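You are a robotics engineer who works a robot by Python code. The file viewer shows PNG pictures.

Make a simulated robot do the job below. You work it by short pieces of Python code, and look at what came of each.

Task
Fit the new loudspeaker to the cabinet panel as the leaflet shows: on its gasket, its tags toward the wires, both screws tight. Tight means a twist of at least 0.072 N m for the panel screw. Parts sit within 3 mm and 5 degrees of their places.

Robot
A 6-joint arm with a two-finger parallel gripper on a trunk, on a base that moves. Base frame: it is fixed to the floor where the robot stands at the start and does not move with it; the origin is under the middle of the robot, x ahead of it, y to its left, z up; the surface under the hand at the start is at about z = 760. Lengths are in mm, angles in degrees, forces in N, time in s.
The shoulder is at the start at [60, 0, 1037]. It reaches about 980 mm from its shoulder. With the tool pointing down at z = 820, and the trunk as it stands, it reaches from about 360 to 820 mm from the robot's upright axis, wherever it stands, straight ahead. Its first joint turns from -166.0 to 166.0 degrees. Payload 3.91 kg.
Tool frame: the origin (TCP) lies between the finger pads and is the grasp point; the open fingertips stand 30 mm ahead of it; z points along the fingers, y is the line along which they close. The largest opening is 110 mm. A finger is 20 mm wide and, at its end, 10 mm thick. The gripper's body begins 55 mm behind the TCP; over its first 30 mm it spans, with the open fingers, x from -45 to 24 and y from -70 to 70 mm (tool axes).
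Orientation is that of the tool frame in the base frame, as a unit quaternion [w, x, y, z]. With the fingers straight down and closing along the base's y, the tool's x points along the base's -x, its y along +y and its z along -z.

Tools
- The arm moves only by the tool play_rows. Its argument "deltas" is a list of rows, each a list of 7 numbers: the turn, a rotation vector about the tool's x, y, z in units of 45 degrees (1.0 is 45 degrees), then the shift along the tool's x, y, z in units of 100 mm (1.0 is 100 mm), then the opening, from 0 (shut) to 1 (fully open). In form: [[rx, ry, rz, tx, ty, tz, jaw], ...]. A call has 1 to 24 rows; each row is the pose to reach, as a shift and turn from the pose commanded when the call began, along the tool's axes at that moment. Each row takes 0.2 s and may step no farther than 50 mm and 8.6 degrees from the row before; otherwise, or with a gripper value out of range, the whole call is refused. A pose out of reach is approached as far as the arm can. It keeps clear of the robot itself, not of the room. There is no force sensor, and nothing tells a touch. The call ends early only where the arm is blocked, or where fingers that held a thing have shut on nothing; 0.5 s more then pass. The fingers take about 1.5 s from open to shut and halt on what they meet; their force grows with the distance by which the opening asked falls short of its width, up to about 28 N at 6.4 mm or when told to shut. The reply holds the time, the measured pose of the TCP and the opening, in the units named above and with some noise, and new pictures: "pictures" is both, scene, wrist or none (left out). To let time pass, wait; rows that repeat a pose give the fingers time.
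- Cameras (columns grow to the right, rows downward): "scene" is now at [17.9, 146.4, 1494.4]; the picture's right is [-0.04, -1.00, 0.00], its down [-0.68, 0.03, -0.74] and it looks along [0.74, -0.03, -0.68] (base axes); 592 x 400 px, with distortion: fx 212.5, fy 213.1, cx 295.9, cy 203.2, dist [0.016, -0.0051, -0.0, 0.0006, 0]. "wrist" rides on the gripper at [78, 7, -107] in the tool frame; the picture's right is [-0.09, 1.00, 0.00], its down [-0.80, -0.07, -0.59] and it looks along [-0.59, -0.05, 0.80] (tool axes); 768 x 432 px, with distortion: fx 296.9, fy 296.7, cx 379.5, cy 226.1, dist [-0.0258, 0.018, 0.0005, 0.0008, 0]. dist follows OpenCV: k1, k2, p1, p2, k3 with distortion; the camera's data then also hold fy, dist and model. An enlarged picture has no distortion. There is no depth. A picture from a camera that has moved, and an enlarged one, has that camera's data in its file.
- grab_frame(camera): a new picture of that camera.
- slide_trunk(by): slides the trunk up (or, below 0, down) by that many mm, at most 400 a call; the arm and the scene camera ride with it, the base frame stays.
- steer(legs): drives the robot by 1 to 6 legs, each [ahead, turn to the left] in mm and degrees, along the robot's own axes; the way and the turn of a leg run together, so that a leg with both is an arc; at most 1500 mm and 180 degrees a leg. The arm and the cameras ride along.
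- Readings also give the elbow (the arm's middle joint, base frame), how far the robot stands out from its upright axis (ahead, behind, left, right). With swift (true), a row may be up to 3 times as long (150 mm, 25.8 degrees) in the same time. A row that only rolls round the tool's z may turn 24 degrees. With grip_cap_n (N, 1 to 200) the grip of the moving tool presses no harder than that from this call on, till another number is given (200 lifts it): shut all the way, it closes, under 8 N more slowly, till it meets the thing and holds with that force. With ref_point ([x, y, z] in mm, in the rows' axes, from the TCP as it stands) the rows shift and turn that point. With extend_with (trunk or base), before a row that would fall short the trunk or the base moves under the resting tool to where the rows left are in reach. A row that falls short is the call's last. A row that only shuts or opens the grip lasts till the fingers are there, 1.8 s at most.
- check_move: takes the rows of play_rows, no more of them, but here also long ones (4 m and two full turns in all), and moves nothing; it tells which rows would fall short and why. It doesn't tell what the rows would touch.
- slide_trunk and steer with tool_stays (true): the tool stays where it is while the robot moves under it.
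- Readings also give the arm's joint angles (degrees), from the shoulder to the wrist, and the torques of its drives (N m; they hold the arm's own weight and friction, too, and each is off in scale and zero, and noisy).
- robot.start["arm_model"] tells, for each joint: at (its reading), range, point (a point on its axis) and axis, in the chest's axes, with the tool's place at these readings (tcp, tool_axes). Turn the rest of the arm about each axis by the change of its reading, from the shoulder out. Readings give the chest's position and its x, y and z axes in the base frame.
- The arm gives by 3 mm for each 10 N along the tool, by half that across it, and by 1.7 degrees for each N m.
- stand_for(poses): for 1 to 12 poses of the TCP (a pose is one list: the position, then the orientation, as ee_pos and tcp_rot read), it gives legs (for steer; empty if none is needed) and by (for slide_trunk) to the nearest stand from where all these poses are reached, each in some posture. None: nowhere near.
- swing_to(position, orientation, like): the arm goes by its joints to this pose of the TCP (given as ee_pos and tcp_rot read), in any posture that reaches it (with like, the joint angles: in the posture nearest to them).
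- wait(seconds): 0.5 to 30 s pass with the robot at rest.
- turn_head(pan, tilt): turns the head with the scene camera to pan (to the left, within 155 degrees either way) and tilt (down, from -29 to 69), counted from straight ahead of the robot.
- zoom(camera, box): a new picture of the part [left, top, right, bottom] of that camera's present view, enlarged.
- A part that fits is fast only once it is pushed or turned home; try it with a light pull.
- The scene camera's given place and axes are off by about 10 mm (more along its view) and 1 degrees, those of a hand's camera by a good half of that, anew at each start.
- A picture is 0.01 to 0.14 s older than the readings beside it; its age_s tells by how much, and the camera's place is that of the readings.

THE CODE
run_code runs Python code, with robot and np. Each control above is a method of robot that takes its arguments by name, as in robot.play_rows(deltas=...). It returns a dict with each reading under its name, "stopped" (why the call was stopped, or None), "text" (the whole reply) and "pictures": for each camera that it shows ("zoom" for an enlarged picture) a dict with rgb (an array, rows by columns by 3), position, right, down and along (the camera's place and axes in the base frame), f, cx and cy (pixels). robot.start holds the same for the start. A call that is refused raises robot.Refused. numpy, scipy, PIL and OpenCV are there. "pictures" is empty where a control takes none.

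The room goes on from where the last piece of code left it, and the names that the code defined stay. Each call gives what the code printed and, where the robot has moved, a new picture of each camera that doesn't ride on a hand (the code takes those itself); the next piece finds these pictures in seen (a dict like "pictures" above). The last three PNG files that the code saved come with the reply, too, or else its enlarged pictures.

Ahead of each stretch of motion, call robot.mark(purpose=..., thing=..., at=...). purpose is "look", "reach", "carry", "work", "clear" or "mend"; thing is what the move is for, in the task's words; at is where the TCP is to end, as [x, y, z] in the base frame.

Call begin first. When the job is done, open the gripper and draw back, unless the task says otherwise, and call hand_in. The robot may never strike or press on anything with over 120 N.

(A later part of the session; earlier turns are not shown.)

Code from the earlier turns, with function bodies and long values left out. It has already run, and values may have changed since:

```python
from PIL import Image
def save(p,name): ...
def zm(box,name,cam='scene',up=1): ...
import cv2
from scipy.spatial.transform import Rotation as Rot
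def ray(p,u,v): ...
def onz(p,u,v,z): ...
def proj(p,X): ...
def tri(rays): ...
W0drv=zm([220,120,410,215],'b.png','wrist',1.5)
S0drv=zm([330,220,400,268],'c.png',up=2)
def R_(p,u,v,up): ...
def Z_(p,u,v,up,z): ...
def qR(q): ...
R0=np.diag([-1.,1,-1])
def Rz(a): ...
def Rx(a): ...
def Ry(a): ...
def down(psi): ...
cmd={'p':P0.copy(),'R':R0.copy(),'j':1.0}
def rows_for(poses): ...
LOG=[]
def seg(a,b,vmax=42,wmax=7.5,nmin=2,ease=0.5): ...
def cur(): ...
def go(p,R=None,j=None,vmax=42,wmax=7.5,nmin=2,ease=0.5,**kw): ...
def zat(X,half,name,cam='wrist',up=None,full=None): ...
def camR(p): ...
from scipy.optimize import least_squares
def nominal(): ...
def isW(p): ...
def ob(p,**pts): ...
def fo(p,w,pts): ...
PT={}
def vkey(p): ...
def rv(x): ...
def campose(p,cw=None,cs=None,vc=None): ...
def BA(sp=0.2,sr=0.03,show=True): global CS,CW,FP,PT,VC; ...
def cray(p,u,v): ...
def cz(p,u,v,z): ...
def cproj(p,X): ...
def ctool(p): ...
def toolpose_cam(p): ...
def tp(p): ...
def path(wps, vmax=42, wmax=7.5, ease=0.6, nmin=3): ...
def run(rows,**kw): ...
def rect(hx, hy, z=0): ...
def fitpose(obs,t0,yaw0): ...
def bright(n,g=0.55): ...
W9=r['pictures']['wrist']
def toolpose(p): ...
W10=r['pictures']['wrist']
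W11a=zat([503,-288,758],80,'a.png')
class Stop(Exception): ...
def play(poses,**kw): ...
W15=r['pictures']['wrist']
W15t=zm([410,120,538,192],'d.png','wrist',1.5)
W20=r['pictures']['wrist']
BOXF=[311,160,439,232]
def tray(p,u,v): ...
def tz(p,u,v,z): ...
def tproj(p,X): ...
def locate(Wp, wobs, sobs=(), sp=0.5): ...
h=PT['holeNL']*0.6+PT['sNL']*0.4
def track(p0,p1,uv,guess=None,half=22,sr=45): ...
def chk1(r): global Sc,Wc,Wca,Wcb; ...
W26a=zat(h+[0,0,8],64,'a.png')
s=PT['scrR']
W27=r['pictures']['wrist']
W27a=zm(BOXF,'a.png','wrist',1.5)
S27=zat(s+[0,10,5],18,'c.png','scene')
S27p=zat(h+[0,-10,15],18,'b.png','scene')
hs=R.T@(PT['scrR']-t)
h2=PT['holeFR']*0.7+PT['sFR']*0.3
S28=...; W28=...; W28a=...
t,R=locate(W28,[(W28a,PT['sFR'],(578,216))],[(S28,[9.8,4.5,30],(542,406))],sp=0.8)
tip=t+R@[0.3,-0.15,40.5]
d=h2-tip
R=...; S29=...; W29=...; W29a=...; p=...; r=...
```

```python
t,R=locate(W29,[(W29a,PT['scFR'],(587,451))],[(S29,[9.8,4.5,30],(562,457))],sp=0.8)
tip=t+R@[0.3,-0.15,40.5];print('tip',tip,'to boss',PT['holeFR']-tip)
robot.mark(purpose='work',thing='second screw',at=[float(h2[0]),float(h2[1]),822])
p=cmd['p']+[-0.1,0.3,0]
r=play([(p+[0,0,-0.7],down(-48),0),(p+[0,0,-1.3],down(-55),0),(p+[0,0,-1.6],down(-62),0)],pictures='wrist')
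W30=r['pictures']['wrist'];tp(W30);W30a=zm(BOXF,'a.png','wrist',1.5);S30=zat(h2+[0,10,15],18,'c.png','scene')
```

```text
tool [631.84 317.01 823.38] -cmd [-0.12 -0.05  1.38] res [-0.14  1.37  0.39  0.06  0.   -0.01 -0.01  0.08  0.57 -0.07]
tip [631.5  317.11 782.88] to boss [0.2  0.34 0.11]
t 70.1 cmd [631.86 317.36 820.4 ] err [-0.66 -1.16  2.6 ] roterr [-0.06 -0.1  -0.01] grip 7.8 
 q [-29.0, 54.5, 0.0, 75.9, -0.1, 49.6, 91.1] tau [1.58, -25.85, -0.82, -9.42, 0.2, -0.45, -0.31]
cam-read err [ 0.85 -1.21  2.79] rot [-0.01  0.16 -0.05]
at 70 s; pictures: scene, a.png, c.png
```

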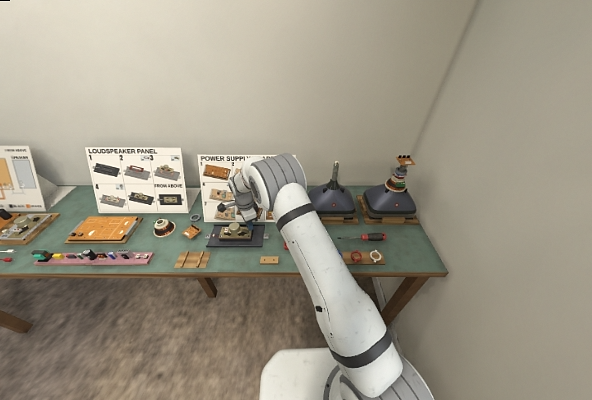

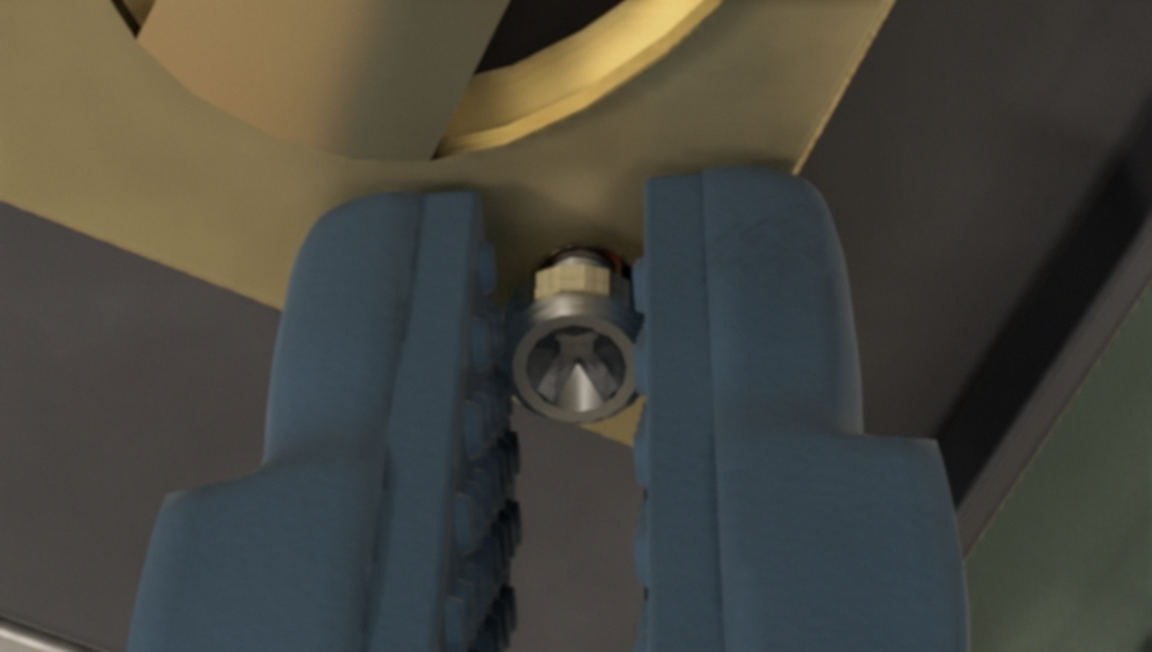

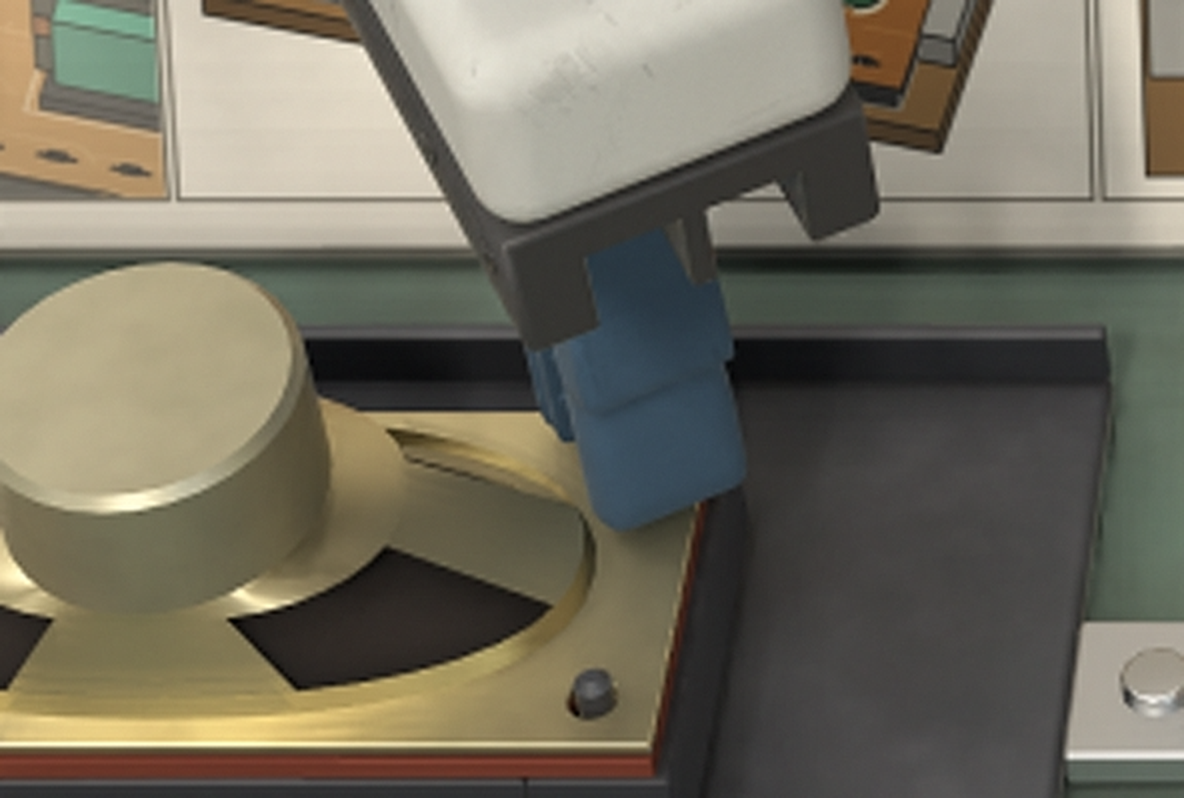

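```python
robot.mark(purpose='clear',thing='second screw',at=[630,315,852])
p=cmd['p']+[0,0,1.8];R=cmd['R']
r=play([(p,R,0),(p,R,0.135),(p+[0,0,5],R,0.135),(p+[0,0,16],R,0.135),(p+[-1,-4,32],R,0.135)],pictures='wrist')
W31=r['pictures']['wrist'];tp(W31);W31a=zat(h2+[0,0,8],64,'a.png');S31=zat([612,375,800],22,'c.png','scene')
Image.open('d.png').save('b.png')
for z in (0,80):print('skirting',z,onz(W9,0,157,z),onz(W9,260,120,z),onz(W10,0,162,z),onz(W10,225,128,z))
print('table end',onz(W9,319,260,757.5),onz(W9,600,231,757.5))
```

```text
t 72.0 cmd [630.86 313.36 854.2 ] err [ 0.44 -0.26  0.2 ] roterr [-0.1   0.06 -0.1 ] grip 14.8 
 q [-28.8, 51.3, 0.0, 76.6, -0.1, 52.1, 90.9] tau [1.23, -27.19, -0.82, -10.07, 0.18, -0.05, -0.24]
cam-read err [ 0.64 -2.6   0.68] rot [-0.05  0.09 -0.08]
skirting 0 [-865.01 -438.43    0.  ] [  75.32 -479.1     0.  ] [-800.8  -446.44    0.  ] [ -18.01 -472.64    0.  ]
skirting 80 [-751.75 -423.9    80.  ] [ 111.28 -461.23   80.  ] [-686.39 -430.51   80.  ] [  28.11 -454.42   80.  ]
table end [ 416.61 -449.3   757.5 ] [ 681.68 -460.84  757.5 ]
at 72 s; pictures: scene, a.png, c.png, b.png
```

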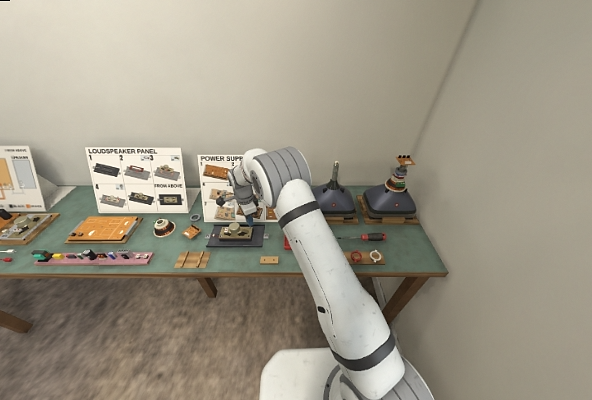

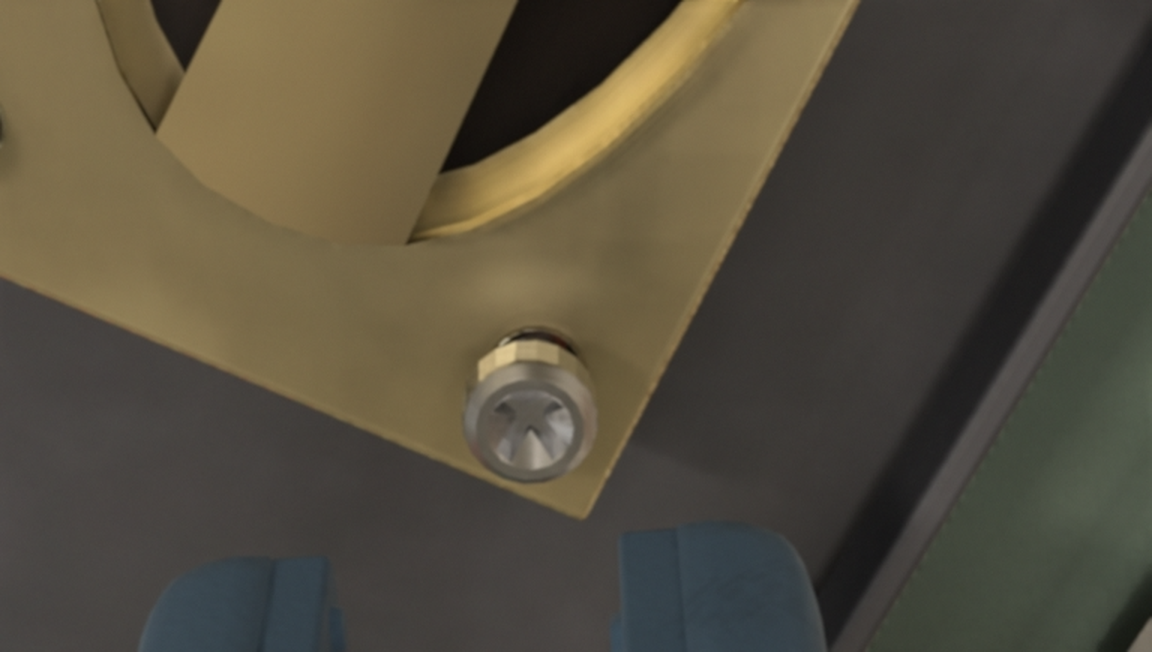

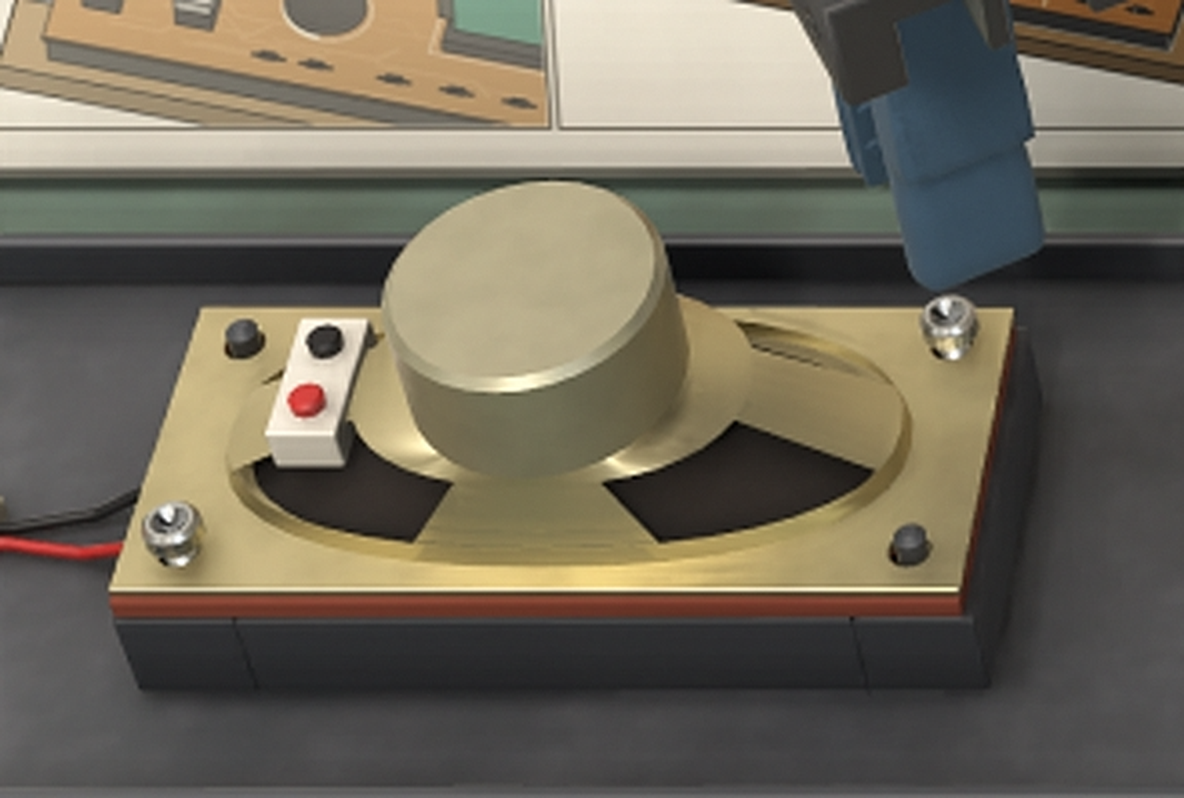

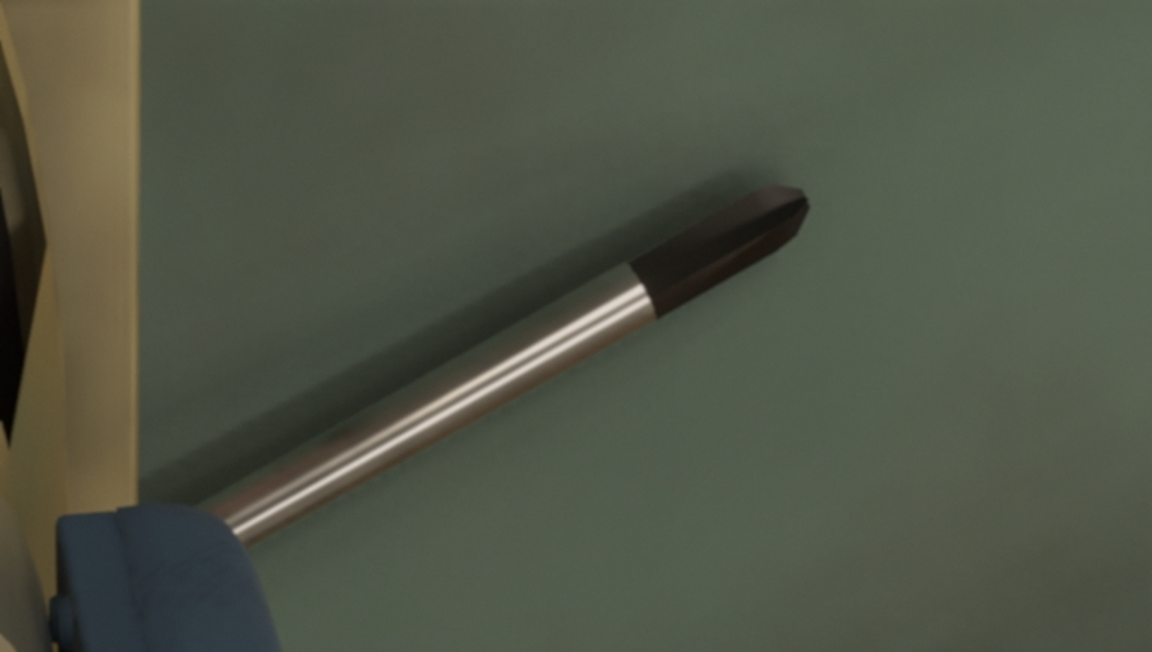

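```python
print('head2',tri([cray(W31a,530,430),cray(S31,949,317)]),cz(S31,949,317,796.5),cz(S31,170,523,796.5))
tipD,e=tri([cray(W0drv,1054,293),cray(S0drv,129,302),cray(W15t,806,197)]);print('tip',tipD,e)
jD,e=tri([cray(W0drv,981,297.5),cray(S0drv,192,300),cray(W15t,642,289)]);print('black end',jD,e)
for z in (770,772.5,775):
    print(z,'neck',cz(W0drv,570,330,z),cz(S0drv,540,287,z),'ring',cz(W0drv,168,359,z),cz(S0drv,875,276,z),'dia',np.linalg.norm(cz(W0drv,158,282,z)-cz(W0drv,178,437,z)),'butt',cz(W0drv,81,358,z),cz(S0drv,945,275,z),cz(W11a if False else W0drv,81,358,z))
am=robot.start['arm_model'];AP=np.array(am['point']);AA=np.array(am['axis']);AQ=np.array(am['at']);AR=np.array(am['range']);JI=[0,1,3,4,5,6]
def fk(q,chest):
    R=np.eye(3);t=np.zeros(3);pts=[]
    for i in JI:
        pts.append(R@AP[i]+t+chest);Ri=rv(AA[i]/np.linalg.norm(AA[i])*(q[i]-AQ[i]));t=t+R@(AP[i]-Ri@AP[i]);R=R@Ri
    return R@np.array(am['tcp'])+t+chest,R@np.array(am['tool_axes']).T,pts
def ik(p,R,q0,chest):
    def res(x):
        q=np.zeros(7);q[JI]=x;a,b,_=fk(q,chest);return np.r_[a-p,3*Rot.from_matrix(b@R.T).as_rotvec(degrees=True)]
    s=least_squares(res,np.array(q0,float)[JI],method='lm');q=np.zeros(7);q[JI]=s.x;return q,np.abs(s.fun).max()
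CH=np.array([0.1,0,1036.9]);print(fk(r['joint angles'],CH)[0],r['ee_pos'])
Sx=robot.grab_frame(camera='scene')['pictures']['scene']
Sw=zm([330,255,460,345],'a.png',up=2)
print('base front',[onz(Sx,320,348,z) for z in (200,300,400)],'table edge',onz(Sx,320,272,757.5))
print(r['stands out'],[x[2]['stands out'] for x in LOG[8:12]])
```

```text
head2 (array([631.43, 316.68, 796.94]), [0.74, 0.74]) [631.08 317.19 796.5 ] [593.07 432.52 796.5 ]
tip [586.2  -55.94 763.04] [0.29, 0.42, 0.69]
black end [585.19 -71.8  764.68] [0.38, 0.29, 0.59]
770 neck [ 582.93 -159.86  770.  ] [ 582.61 -160.61  770.  ] ring [ 582.24 -248.47  770.  ] [ 583.22 -248.13  770.  ] dia 37.477243927221274 butt [ 580.4  -267.25  770.  ] [ 582.94 -266.35  770.  ] [ 580.4  -267.25  770.  ]
772.5 neck [ 581.8  -159.14  772.5 ] [ 580.68 -159.55  772.5 ] ring [ 581.11 -247.12  772.5 ] [ 581.29 -246.77  772.5 ] dia 37.21129329731426 butt [ 579.28 -265.77  772.5 ] [ 581.01 -264.93  772.5 ] [ 579.28 -265.77  772.5 ]
775 neck [ 580.66 -158.43  775.  ] [ 578.75 -158.49  775.  ] ring [ 579.98 -245.78  775.  ] [ 579.37 -245.41  775.  ] dia 36.94534266740725 butt [ 578.16 -264.29  775.  ] [ 579.08 -263.5   775.  ] [ 578.16 -264.29  775.  ]
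[630.51 313.42 855.4 ] [631.3, 313.1, 854.4]
base front [array([320.21,  10.87, 200.  ]), array([296.87,  21.35, 300.  ]), array([273.53,  31.84, 400.  ])] table edge [431.37  39.47 757.5 ]
[692.0, 260.0, 411.0, 263.0] [[559.0, 260.0, 263.0, 396.0], [557.0, 260.0, 263.0, 397.0], [557.0, 260.0, 263.0, 388.0], [557.0, 260.0, 263.0, 396.0]]
at 72 s; pictures: a.png
```

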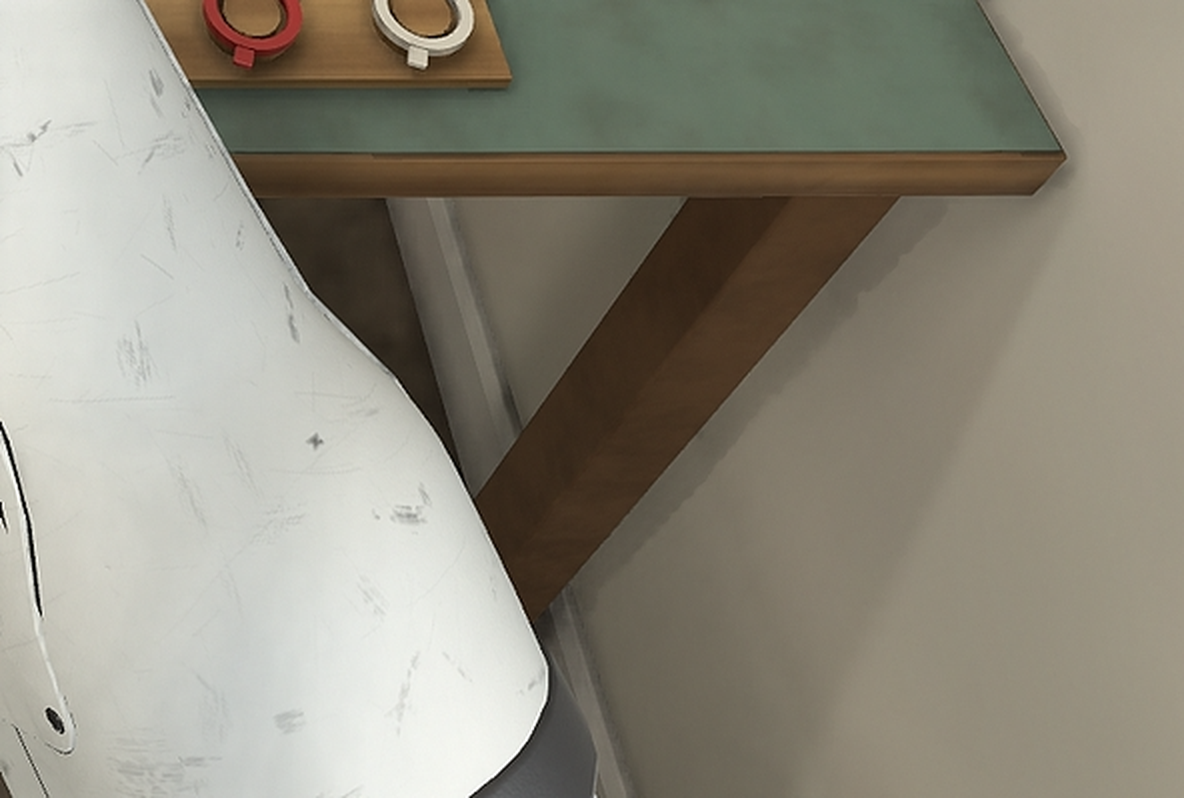

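```python
print('floor junction',cz(Sw,385,200,0),cz(Sw,470,495,0));print([cz(Sw,485,312,z) for z in (60,80,100)],[cz(Sw,465,312,z) for z in (60,80,100)])
buttD=np.array([578.3,-263.5,776.7]);uD=(tipD-buttD)/np.linalg.norm(tipD-buttD);print(uD,np.degrees(np.arcsin(uD[2])),np.linalg.norm(tipD-buttD))
yawD=np.degrees(np.arctan2(-uD[0],uD[1]));print(yawD)
def Rgr(th,yaw=None):
    z=np.array([0,np.cos(np.radians(th)),-np.sin(np.radians(th))]);x=np.array([0,-z[2],z[1]]);return Rz(yawD if yaw is None else yaw)@np.array([x,np.cross(z,x),z]).T
for th in (28,30,33):
    Rg=Rgr(th);cr=buttD+uD*58;z0=30-((cr[2]-759.5)-10*np.cos(np.radians(th)))/np.sin(np.radians(th));pg=cr-Rg[:,2]*z0
    q,e=ik(pg,Rg,[38,55,0,70,60,80,60],CH);_,_,pts=fk(q,CH)
    print(th,'z0',round(z0,1),pg,'q',q,round(e,2),'wrist',pts[4],'elbow',pts[2],'corner',pg+Rg@[-45,0,-55],pg+Rg@[-60,0,-85],'tip',Rg.T@(tipD-pg))
Rg=Rgr(30);pg=buttD+uD*58-Rg[:,2]*20.5;tipT=Rg.T@(tipD-pg);dT=Rg.T@uD
def upright(psi,dT):
    a=np.cross(R0@dT,[0,0,-1.]);return Rz(psi)@rv(a/np.linalg.norm(a)*np.degrees(np.arcsin(np.linalg.norm(a))))@R0
for ch in (CH,CH+[100,0,0]):
  for S_ in ([631.6,317.3,794],[593.2,432.3,794]):
    print('chest',ch,S_);q=np.array([-30,45,0,70,0,60,150.])
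    for psi in range(-120,211,30):
        R=upright(psi,dT);q2,e=ik(S_-R@tipT,R,q,ch)
        if e<.1:q=q2
        print('  ',psi,np.round(q2),round(e,1))
```

```text
floor junction [ 800.99 -458.04    0.  ] [ 563.09 -451.38    0.  ]
[array([ 674.99, -483.75,   60.  ]), array([ 665.92, -474.95,   80.  ]), array([ 656.85, -466.15,  100.  ])] [array([ 675.54, -468.21,   60.  ]), array([ 666.46, -459.63,   80.  ]), array([ 657.39, -451.05,  100.  ])]
[ 0.04  1.   -0.07] -3.7621600528150085 208.15862766751124
-2.180957449801135
28 z0 20.3 [ 579.82 -223.56  782.41] q [38.26 69.81  0.   70.64 45.56 88.23 31.01] 0.0 wrist [ 572.94 -404.44  878.64] elbow [ 364.92 -240.52 1139.73] corner [ 577.17 -293.19  768.5 ] [ 575.89 -326.7   769.34] tip [ 61.64   0.   157.2 ]
30 z0 20.5 [ 579.83 -223.44  783.16] q [38.   68.75  0.   71.73 44.72 86.38 31.15] 0.0 wrist [ 573.07 -400.85  885.64] elbow [ 364.44 -237.95 1146.89] corner [ 577.16 -293.52  771.69] [ 575.88 -326.97  773.7 ] tip [ 66.38   0.   155.22]
33 z0 20.8 [ 579.84 -223.1   784.23] q [37.58 67.18  0.   73.36 43.47 83.58 31.43] 0.0 wrist [ 573.3  -394.92  895.86] elbow [ 363.71 -233.76 1157.42] corner [ 577.15 -293.69  776.44] [ 575.88 -326.99  780.2 ] tip [ 73.34  -0.   151.83]
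chest [   0.1    0.  1036.9] [631.6, 317.3, 794]
   -120 [-33.  62.   0.  40. -12. 101. 153.] 0.0
   -90 [-36.  54.   0.  56. -21.  86. 131.] 0.0
   -60 [-38.  46.   0.  72. -28.  68. 110.] 0.0
   -30 [-37.  39.   0.  85. -32.  50.  87.] 0.0
   0 [-34.  34.   0.  94. -27.  32.  55.] 0.0
   30 [-29.  32.   0.  98.   1.  24.  -2.] 0.0
   60 [-24.  34.   0.  94.  28.  33. -58.] 0.0
   90 [-21.  40.   0.  84.  32.  51. -89.] 0.0
   120 [ -20.   47.    0.   71.   28.   70. -111.] 0.0
   150 [ -22.   55.    0.   55.   20.   87. -132.] 0.0
   180 [ -25.   63.    0.   39.   11.  102. -155.] 0.0
   210 [ -29.   67.    0.   32.   -0.  108. -181.] 0.0
chest [   0.1    0.  1036.9] [593.2, 432.3, 794]
   -120 [-42.  76.   0.  11.  -9. 115. 159.] 5.4
   -90 [-45.  66.   0.  32. -19. 100. 135.] 0.0
   -60 [-47.  55.   0.  55. -25.  79. 114.] 0.0
   -30 [-47.  46.   0.  72. -30.  59.  92.] 0.0
   0 [-45.  40.   0.  84. -29.  41.  64.] 0.0
   30 [-41.  37.   0.  90. -10.  28.  18.] 0.0
   60 [-36.  37.   0.  89.  20.  32. -40.] 0.0
   90 [-32.  42.   0.  80.  30.  48. -77.] 0.0
   120 [ -31.   49.    0.   66.   29.   67. -101.] 0.0
   150 [ -32.   59.    0.   47.   23.   87. -122.] 0.0
   180 [ -34.   76.    0.   11.   16.  114. -142.] 0.2
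   210 [ -38.   76.    0.   11.    4.  115. -171.] 7.5
chest [ 100.1    0.  1036.9] [631.6, 317.3, 794]
   -120 [-38.  46.   0.  72. -10.  87. 160.] 0.0
   -90 [-41.  42.   0.  80. -20.  77. 139.] 0.0
   -60 [-44.  36.   0.  91. -29.  63. 119.] 0.0
   -30 [-44.  30.   0. 102. -36.  46.  99.] 0.0
   0 [-40.  25.   0. 111. -36.  29.  70.] 0.0
   30 [-35.  23.   0. 114.  -7.  17.  11.] 0.0
   60 [-29.  24.   0. 112.  33.  25. -59.] 0.0
   90 [-25.  28.   0. 105.  37.  42. -92.] 0.0
   120 [ -24.   34.    0.   94.   31.   59. -114.] 0.0
   150 [ -26.   40.    0.   83.   22.   74. -134.] 0.0
   180 [ -29.   45.    0.   73.   12.   85. -155.] 0.0
   210 [ -33.   48.    0.   69.    1.   89. -177.] 0.0
chest [ 100.1    0.  1036.9] [593.2, 432.3, 794]
   -120 [-47.  55.   0.  55.  -6.  96. 168.] 0.0
   -90 [-51.  51.   0.  63. -16.  87. 145.] 0.0
   -60 [-54.  44.   0.  76. -25.  73. 124.] 0.0
   -30 [-54.  37.   0.  89. -32.  56. 103.] 0.0
   0 [-52.  31.   0.  99. -35.  38.  78.] 0.0
   30 [-48.  28.   0. 105. -20.  23.  35.] 0.0
   60 [-42.  28.   0. 105.  20.  23. -35.] 0.0
   90 [-38.  31.   0.  99.  35.  38. -78.] 0.0
   120 [ -36.   37.    0.   89.   32.   56. -103.] 0.0
   150 [ -36.   44.    0.   76.   25.   73. -124.] 0.0
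   180 [ -39.   51.    0.   63.   16.   87. -145.] 0.0
   210 [ -43.   55.    0.   55.    6.   96. -168.] 0.0
at 72 s; pictures: none, as the robot has not moved
```

```python
print('ring tab',cz(S0drv,773,493,780),'stand',cz(S0drv,863,527,765))
Rg=Rgr(33);pg=buttD+uD*60-Rg[:,2]*21.5;print(pg)
robot.mark(purpose='reach',thing='screwdriver',at=[float(x) for x in pg])
rows=path([([605,230,895],Rgr(82,22),0.25),([575,-90,895],Rgr(44,1),0.48),(pg+[0,22,52],Rg,0.48)],vmax=40,ease=0.7);print(len(rows))
q=np.array(r['joint angles'])
for x in rows:
    q,e=ik(x[0],x[1],q,CH);assert e<.1 and fk(q,CH)[2][4][1]>-376
print(q,robot.check_move(deltas=rows_for(rows))['text'])
r=run(rows,pictures='wrist');print(r['stands out'])
W32=r['pictures']['wrist'];tp(W32);save(W32,'w.png');W32a=zat(buttD+uD*55,150,'a.png');S32=zat(buttD+[0,-20,50],55,'c.png','scene')
```

```text
ring tab [ 511.29 -196.03  780.  ] stand [ 510.99 -222.12  765.  ]
[ 579.89 -221.69  784.47]
17
[35.9  59.89  0.   79.68 44.59 83.53 32.9 ] every row is in reach
t 75.8 cmd [ 579.89 -199.69  836.47] err [ 1.11 -1.91 -0.87] roterr [-0.07 -0.11  0.  ] grip 53.1 
 q [36.0, 60.1, 0.0, 79.3, 44.5, 83.6, 32.9] tau [1.45, -27.33, -0.79, -8.35, 0.74, 0.67, -0.22]
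[635.0, 260.0, 263.0, 435.0]
cam-read err [-0.55 -2.92 -1.55] rot [-0.01 -0.08  0.01]
at 76 s; pictures: scene, w.png, a.png, c.png
```

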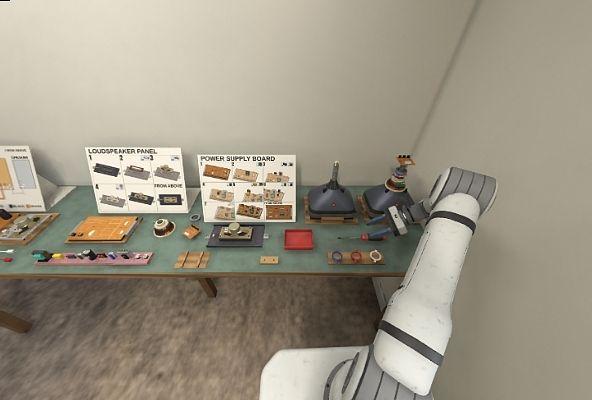

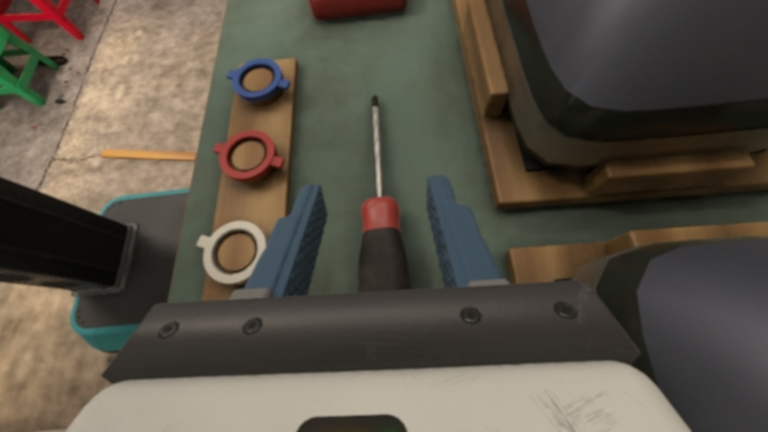

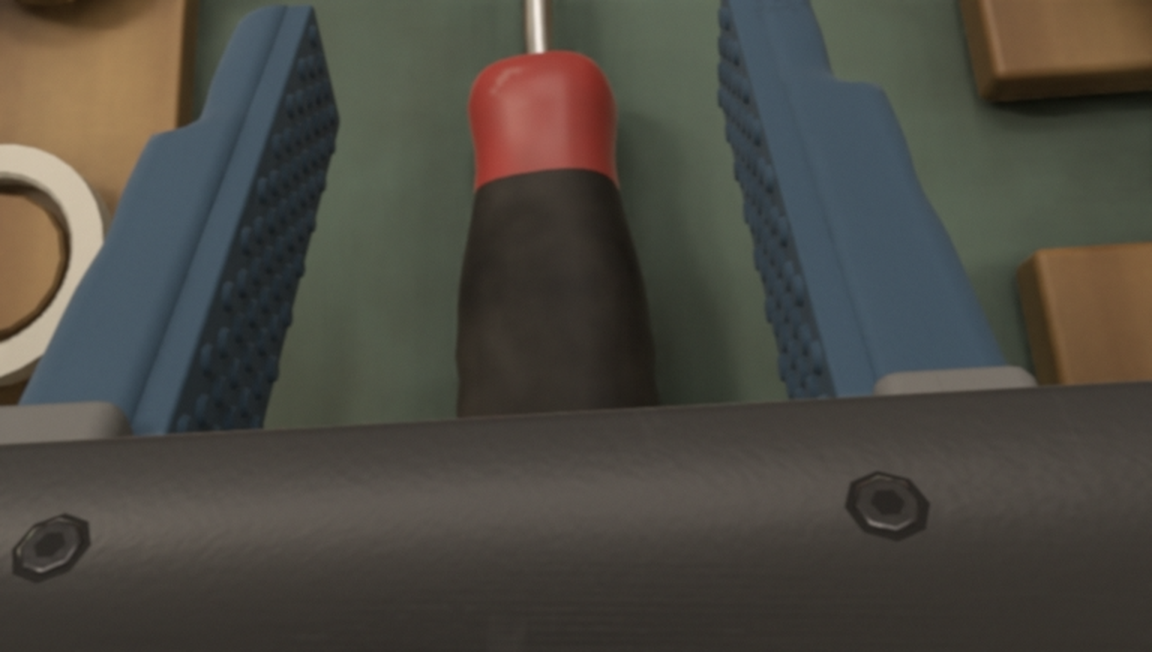

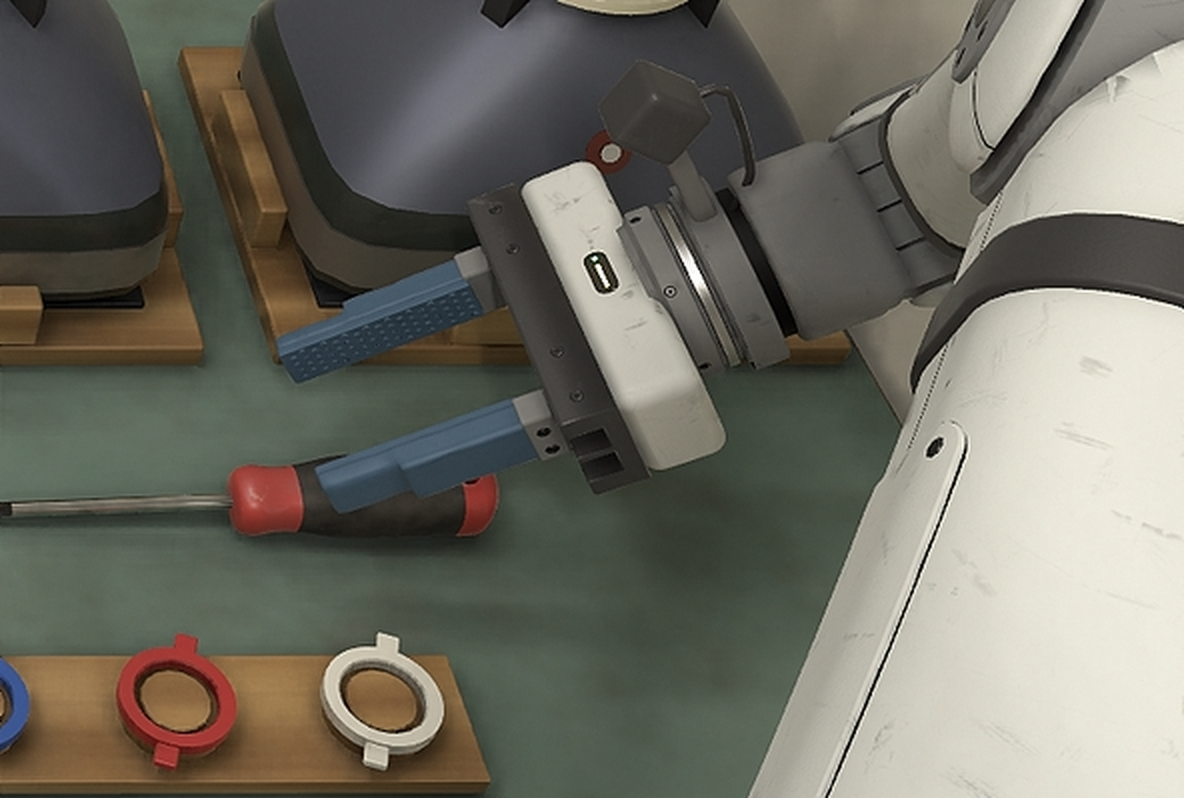

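```python
def fray(p,u,v):
    K=np.array([[p['f'],0,p['cx']],[0,p['fy'],p['cy']],[0,0,1]]);x,y=cv2.undistortPoints(np.array([[[u,v]]],float),K,np.array(p['dist'],float))[0,0];t,R=campose(p);d=R@[x,y,1];return t,d/np.linalg.norm(d)
def fz(p,u,v,z):o,d=fray(p,u,v);return o+d*(z-o[2])/d[2]
Image.fromarray(W20['rgb'][110:230,130:290]).resize((1120,840),Image.LANCZOS).save('a.png')
W32t=zm([311,75,439,147],'b.png','wrist',1.5)
Image.fromarray(W15['rgb'][0:90,170:290]).resize((960,720),Image.LANCZOS).save('c.png')
for (l,r_,v,z) in [(468,616,103,770.5),(456,650,320,773.5),(457,659,405,774.5)]:
    a,b=cz(W32a,l,v+4,z),cz(W32a,r_,v-4,z);print((a+b)/2,np.linalg.norm(a-b))
print(cproj(W32t,tipD),cproj(W32t,jD))
```

```text
[ 581.53 -163.74  770.5 ] 27.078143733239397
[ 580.16 -204.6   773.5 ] 32.543618230482615
[ 579.81 -218.84  774.5 ] 32.824709164046844
[585.42 200.83] [586.33 323.47]
at 76 s; pictures: a.png, b.png, c.png
```

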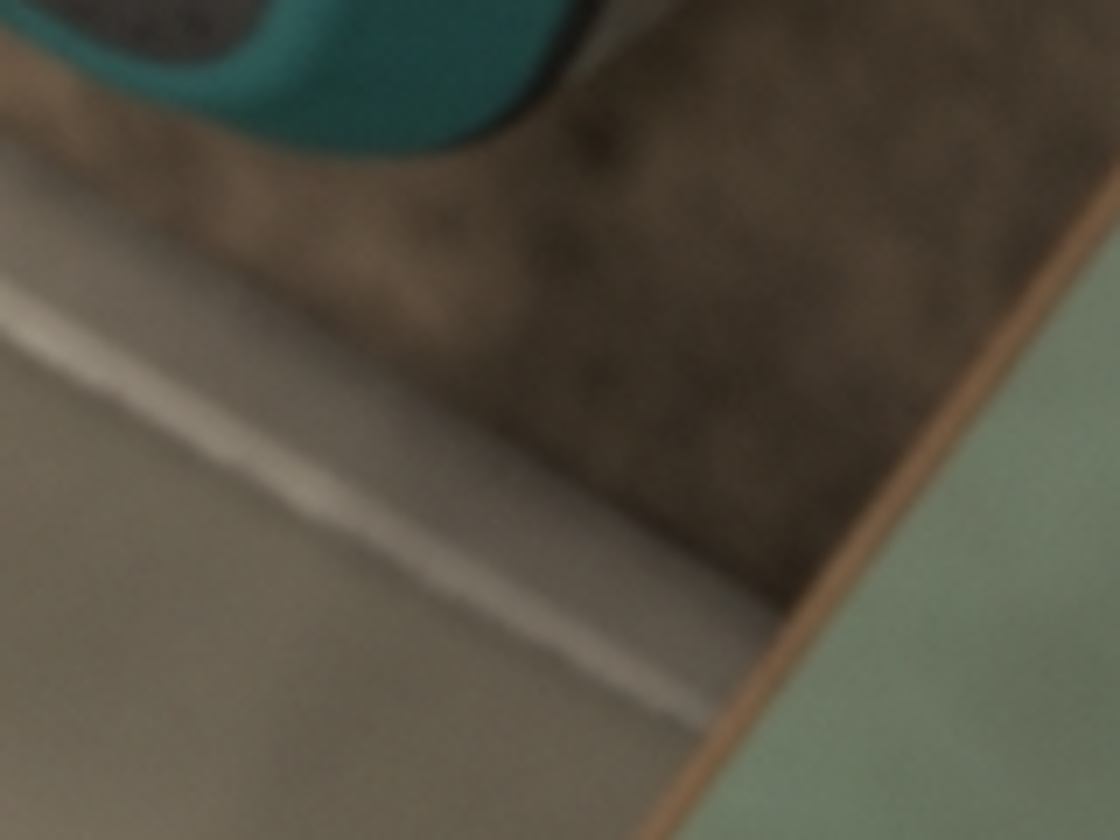

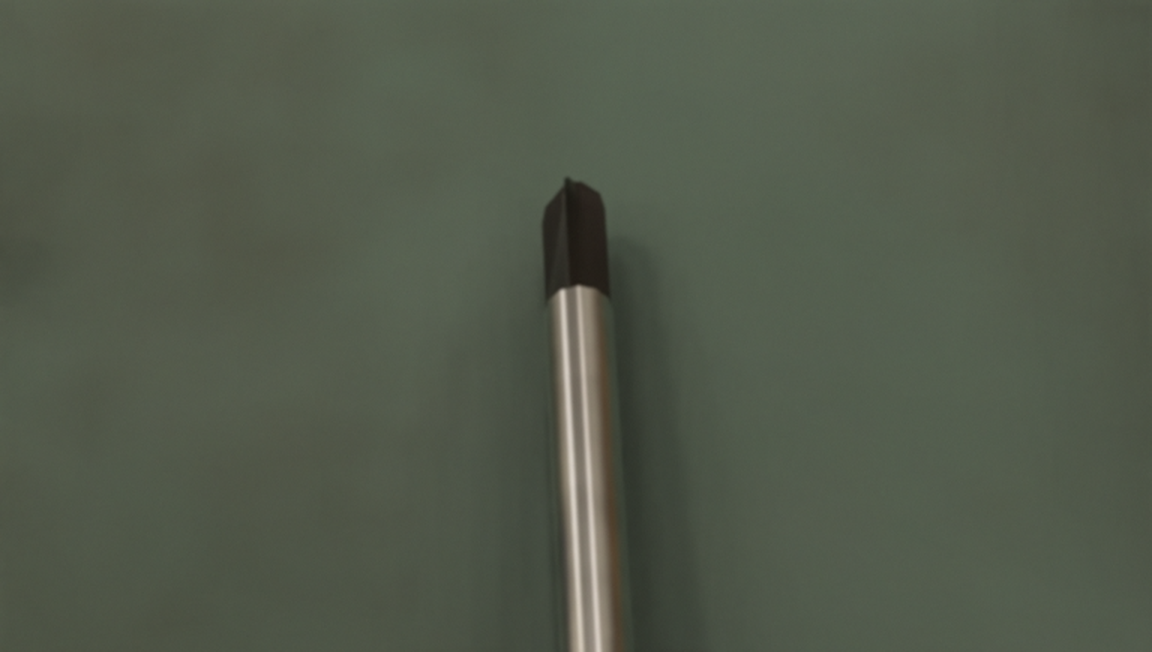

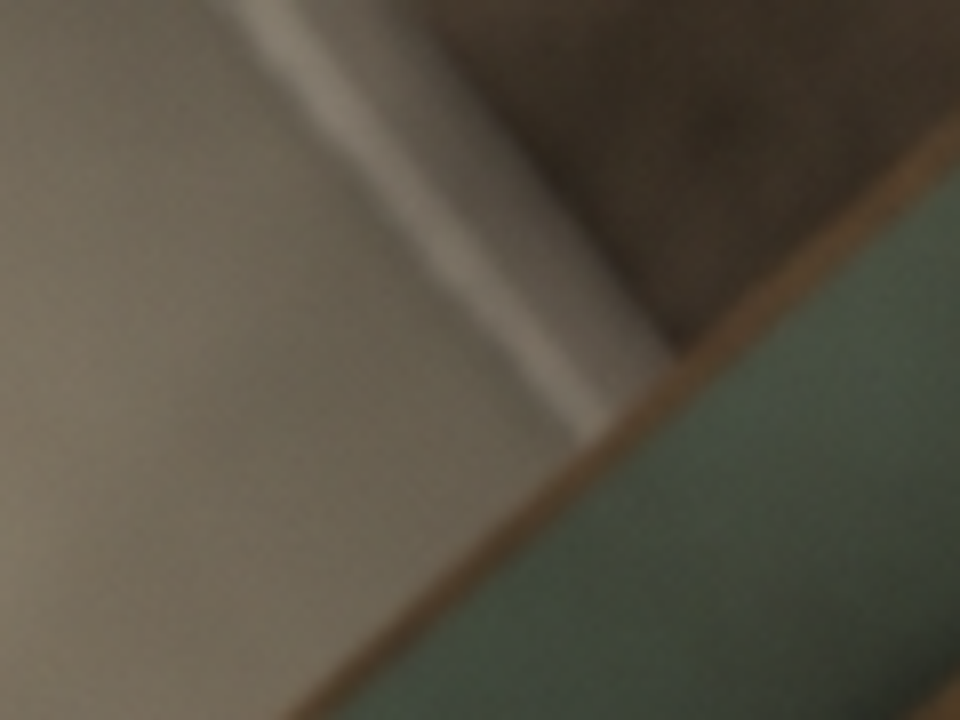

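```python
f20=lambda u,v,z:fz(W20,130+(u+.5)/7-.5,110+(v+.5)/7-.5,z);f15=lambda u,v,z:fz(W15,170+(u+.5)/8-.5,(v+.5)/8-.5,z)
print('floor',f20(200,260,0),f20(760,595,0),f15(430,20,0),f15(660,330,0))
for z in (80,90,100):print(z,'top front',f20(400,522,z),f15(440,200,z),'wall',f20(390,560,z),f15(410,230,z),fz(W9,260,119,z))
print('table end',fz(W9,319,260,757.5),fz(W9,600,231,757.5))
print(tri([cray(W0drv,1054,293),cray(S0drv,129,302),cray(W15t,806,197),cray(W32t,573,184)]),tri([cray(W0drv,981,297.5),cray(S0drv,192,300),cray(W15t,642,289),cray(W32t,578,304)]))
print(tri([cray(W32a,542,103),cray(S0drv,565,287),cray(W0drv,538,331)]))
```

```text
floor [ 113.62 -440.56    0.  ] [ 395.07 -443.09    0.  ] [ 209.58 -439.56    0.  ] [ 314.39 -443.66    0.  ]
80 top front [ 252.07 -449.76   80.  ] [ 261.33 -446.68   80.  ] wall [ 255.35 -473.39   80.  ] [ 261.13 -461.44   80.  ] [ 110.84 -459.61   80.  ]
90 top front [ 254.28 -440.84   90.  ] [ 263.46 -442.76   90.  ] wall [ 257.53 -464.2    90.  ] [ 263.26 -457.36   90.  ] [ 115.39 -457.36   90.  ]
100 top front [ 256.5  -431.93  100.  ] [ 265.6  -438.84  100.  ] wall [ 259.7 -455.   100. ] [ 265.4  -453.28  100.  ] [ 119.94 -455.12  100.  ]
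table end [ 419.45 -447.14  757.5 ] [ 682.26 -457.24  757.5 ]
(array([585.22, -55.82, 764.79]), [0.39, 0.41, 0.87, 0.26]) (array([584.36, -71.57, 766.36]), [0.29, 0.22, 0.88, 0.51])
(array([ 581.08, -165.56,  772.97]), [0.9, 0.87, 0.31])
at 76 s; pictures: none, as the robot has not moved
```

```python
pg=np.array([579.2,-219.8,785.0]);Rg=Rgr(33,-2.0)
r=run(path([(pg+[0,3,20],Rg,0.46),(pg,Rg,0.44)],vmax=14,ease=1),pictures='wrist');print(r['stands out'])
W33=r['pictures']['wrist'];tp(W33);W33a=zat(buttD+uD*70,150,'a.png');S33=zat(buttD+[0,40,10],34,'c.png','scene');W33t=zm([301,0,429,72],'b.png','wrist',1.5)
```

```text
t 77.6 cmd [ 579.2 -219.8  785. ] err [1.6 0.2 0.7] roterr [ 0.01 -0.05  0.22] grip 47.1 
 q [37.2, 67.1, 0.0, 73.5, 43.4, 83.6, 31.4] tau [1.36, -28.87, -0.85, -7.96, 0.75, 0.63, -0.25]
[636.0, 260.0, 263.0, 453.0]
cam-read err [ 1.76 -1.29 -0.75] rot [ 0.03 -0.07  0.4 ]
at 78 s; pictures: scene, a.png, c.png, b.png
```

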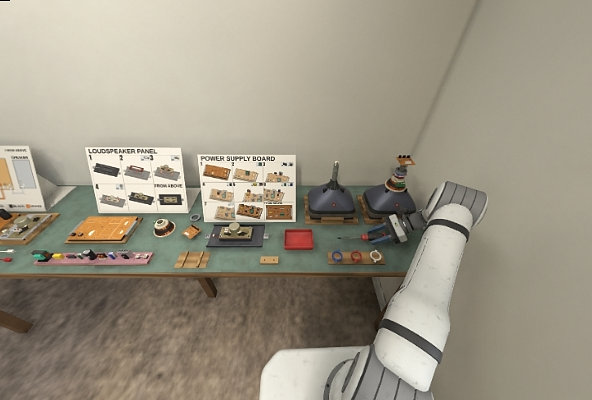

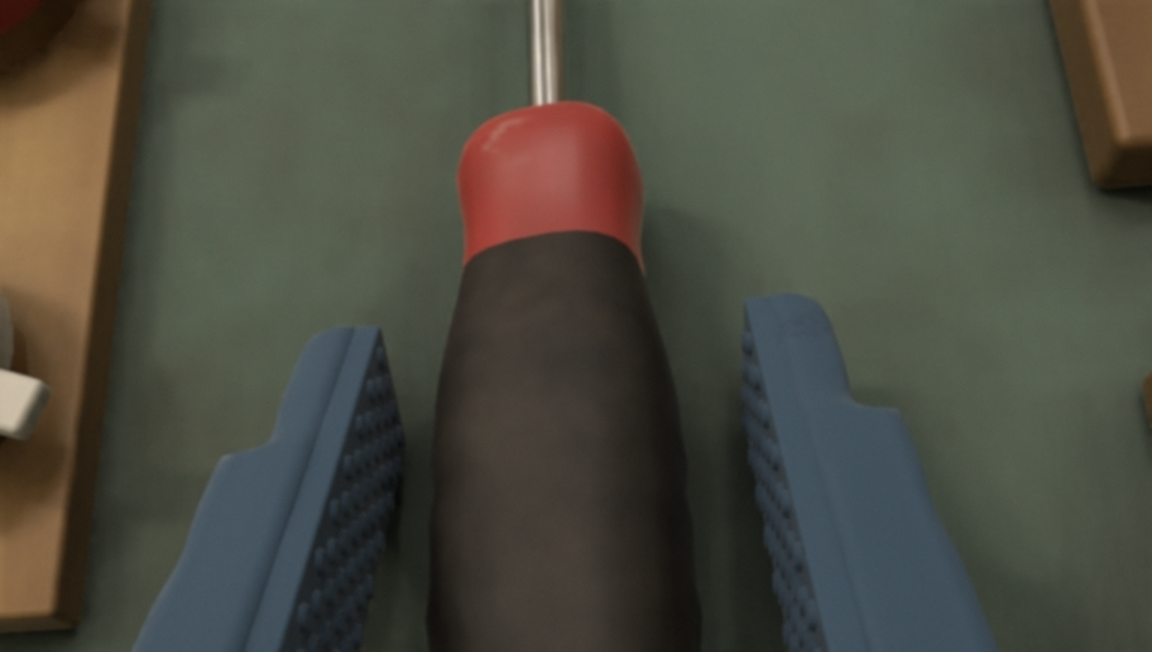

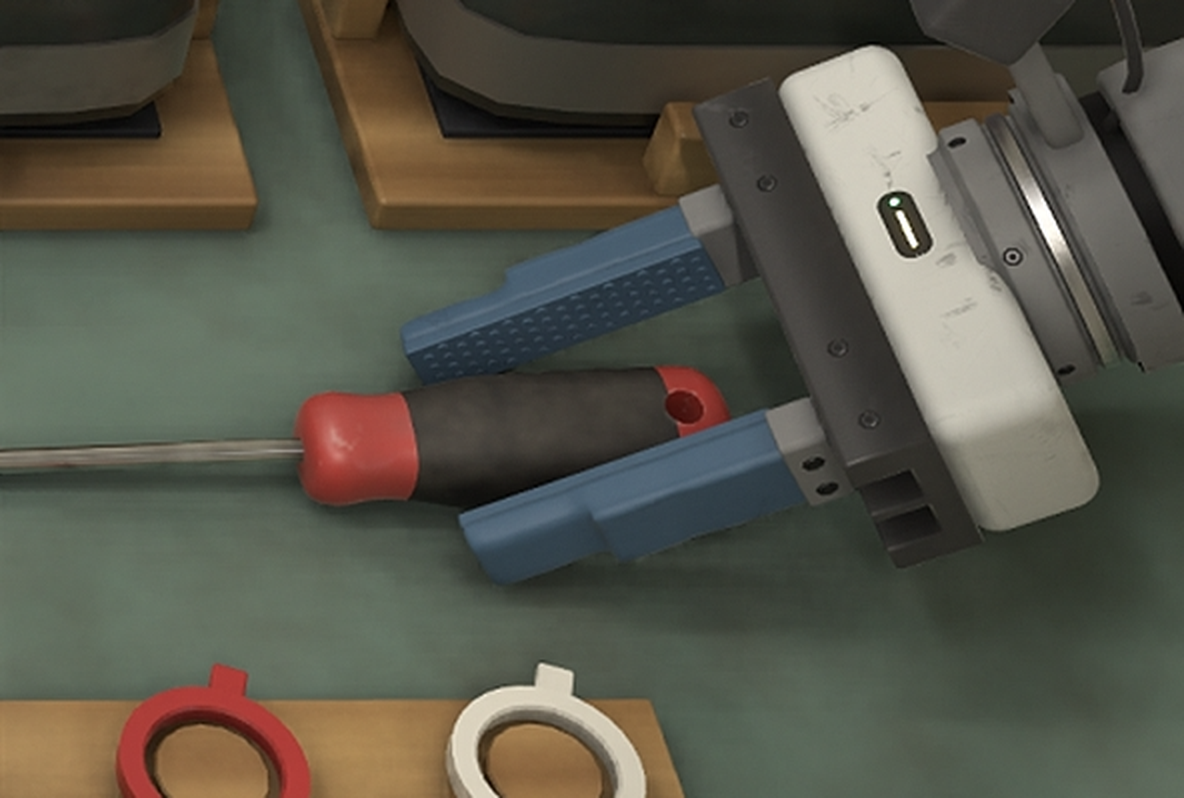

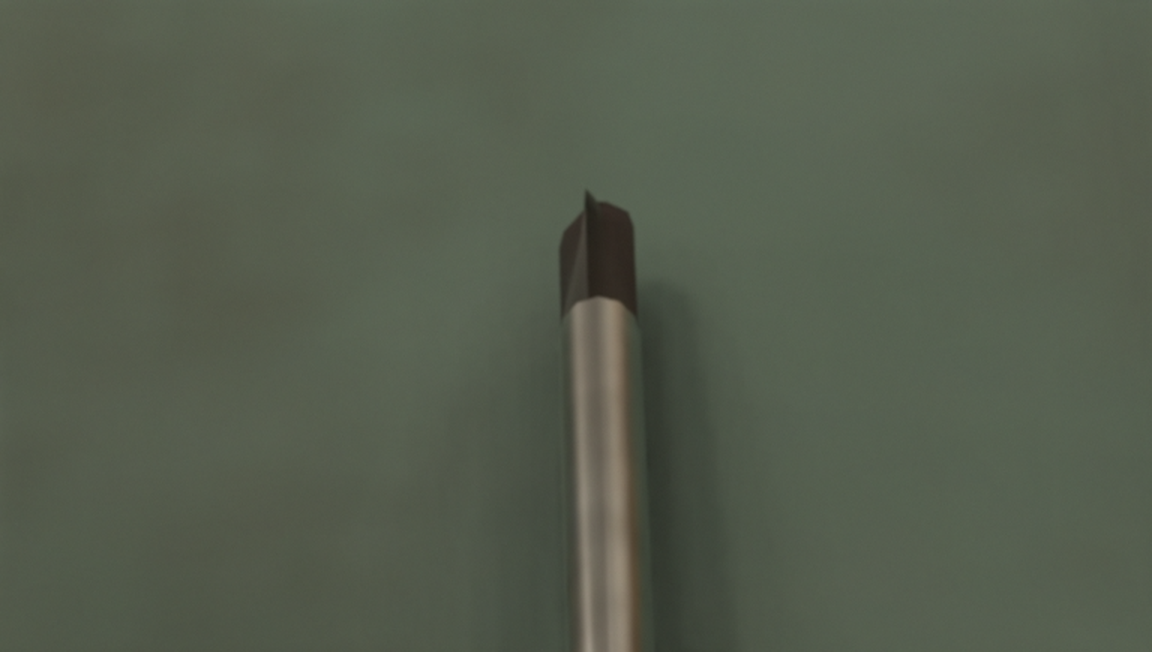

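```python
pg=cmd['p']+[-1.1,0,-0.3]
BOXT=[301,0,429,72]
r=play([(pg,Rg,0.38),(pg,Rg,0),(pg,Rg,0),(pg,Rg,0)],pictures='wrist');W34=r['pictures']['wrist'];tp(W34);W34t=zm(BOXT,'a.png','wrist',1.5);S34=zat(buttD+[0,100,10],40,'x.png','scene')
robot.mark(purpose='carry',thing='screwdriver',at=[645,320,965])
r=run(path([(pg+[0,8,30],Rg,0)],vmax=10,ease=1),pictures='wrist');W35=r['pictures']['wrist'];tp(W35);W35t=zm(BOXT,'b.png','wrist',1.5);S35=zat(buttD+[0,100,40],40,'c.png','scene')
Image.open('a.png').save('a2.png');Image.open('b.png').save('b2.png');Image.open('c.png').save('c2.png')
```

```text
t 78.7 cmd [ 578.1 -219.8  784.7] err [ 1.9 -0.9 -1. ] roterr [-0.1  -0.01  0.33] grip 32.9 
 q [37.2, 66.9, 0.0, 73.8, 43.3, 83.5, 31.3] tau [1.29, -28.55, -0.93, -7.99, 0.87, 0.73, -0.26]
cam-read err [ 1.74 -1.07  0.45] rot [-0.11  0.01  0.34]
t 79.9 cmd [ 578.1 -211.8  814.7] err [ 1.   0.1 -0.4] roterr [-0.06  0.02  0.26] grip 32.9 
 q [36.7, 63.0, 0.0, 76.8, 43.7, 83.8, 32.1] tau [1.27, -28.0, -0.85, -8.6, 0.83, 0.92, -0.21]
cam-read err [ 1.22 -2.02 -0.53] rot [-0.08  0.08  0.3 ]
at 80 s; pictures: scene, a2.png, b2.png, c2.png
```

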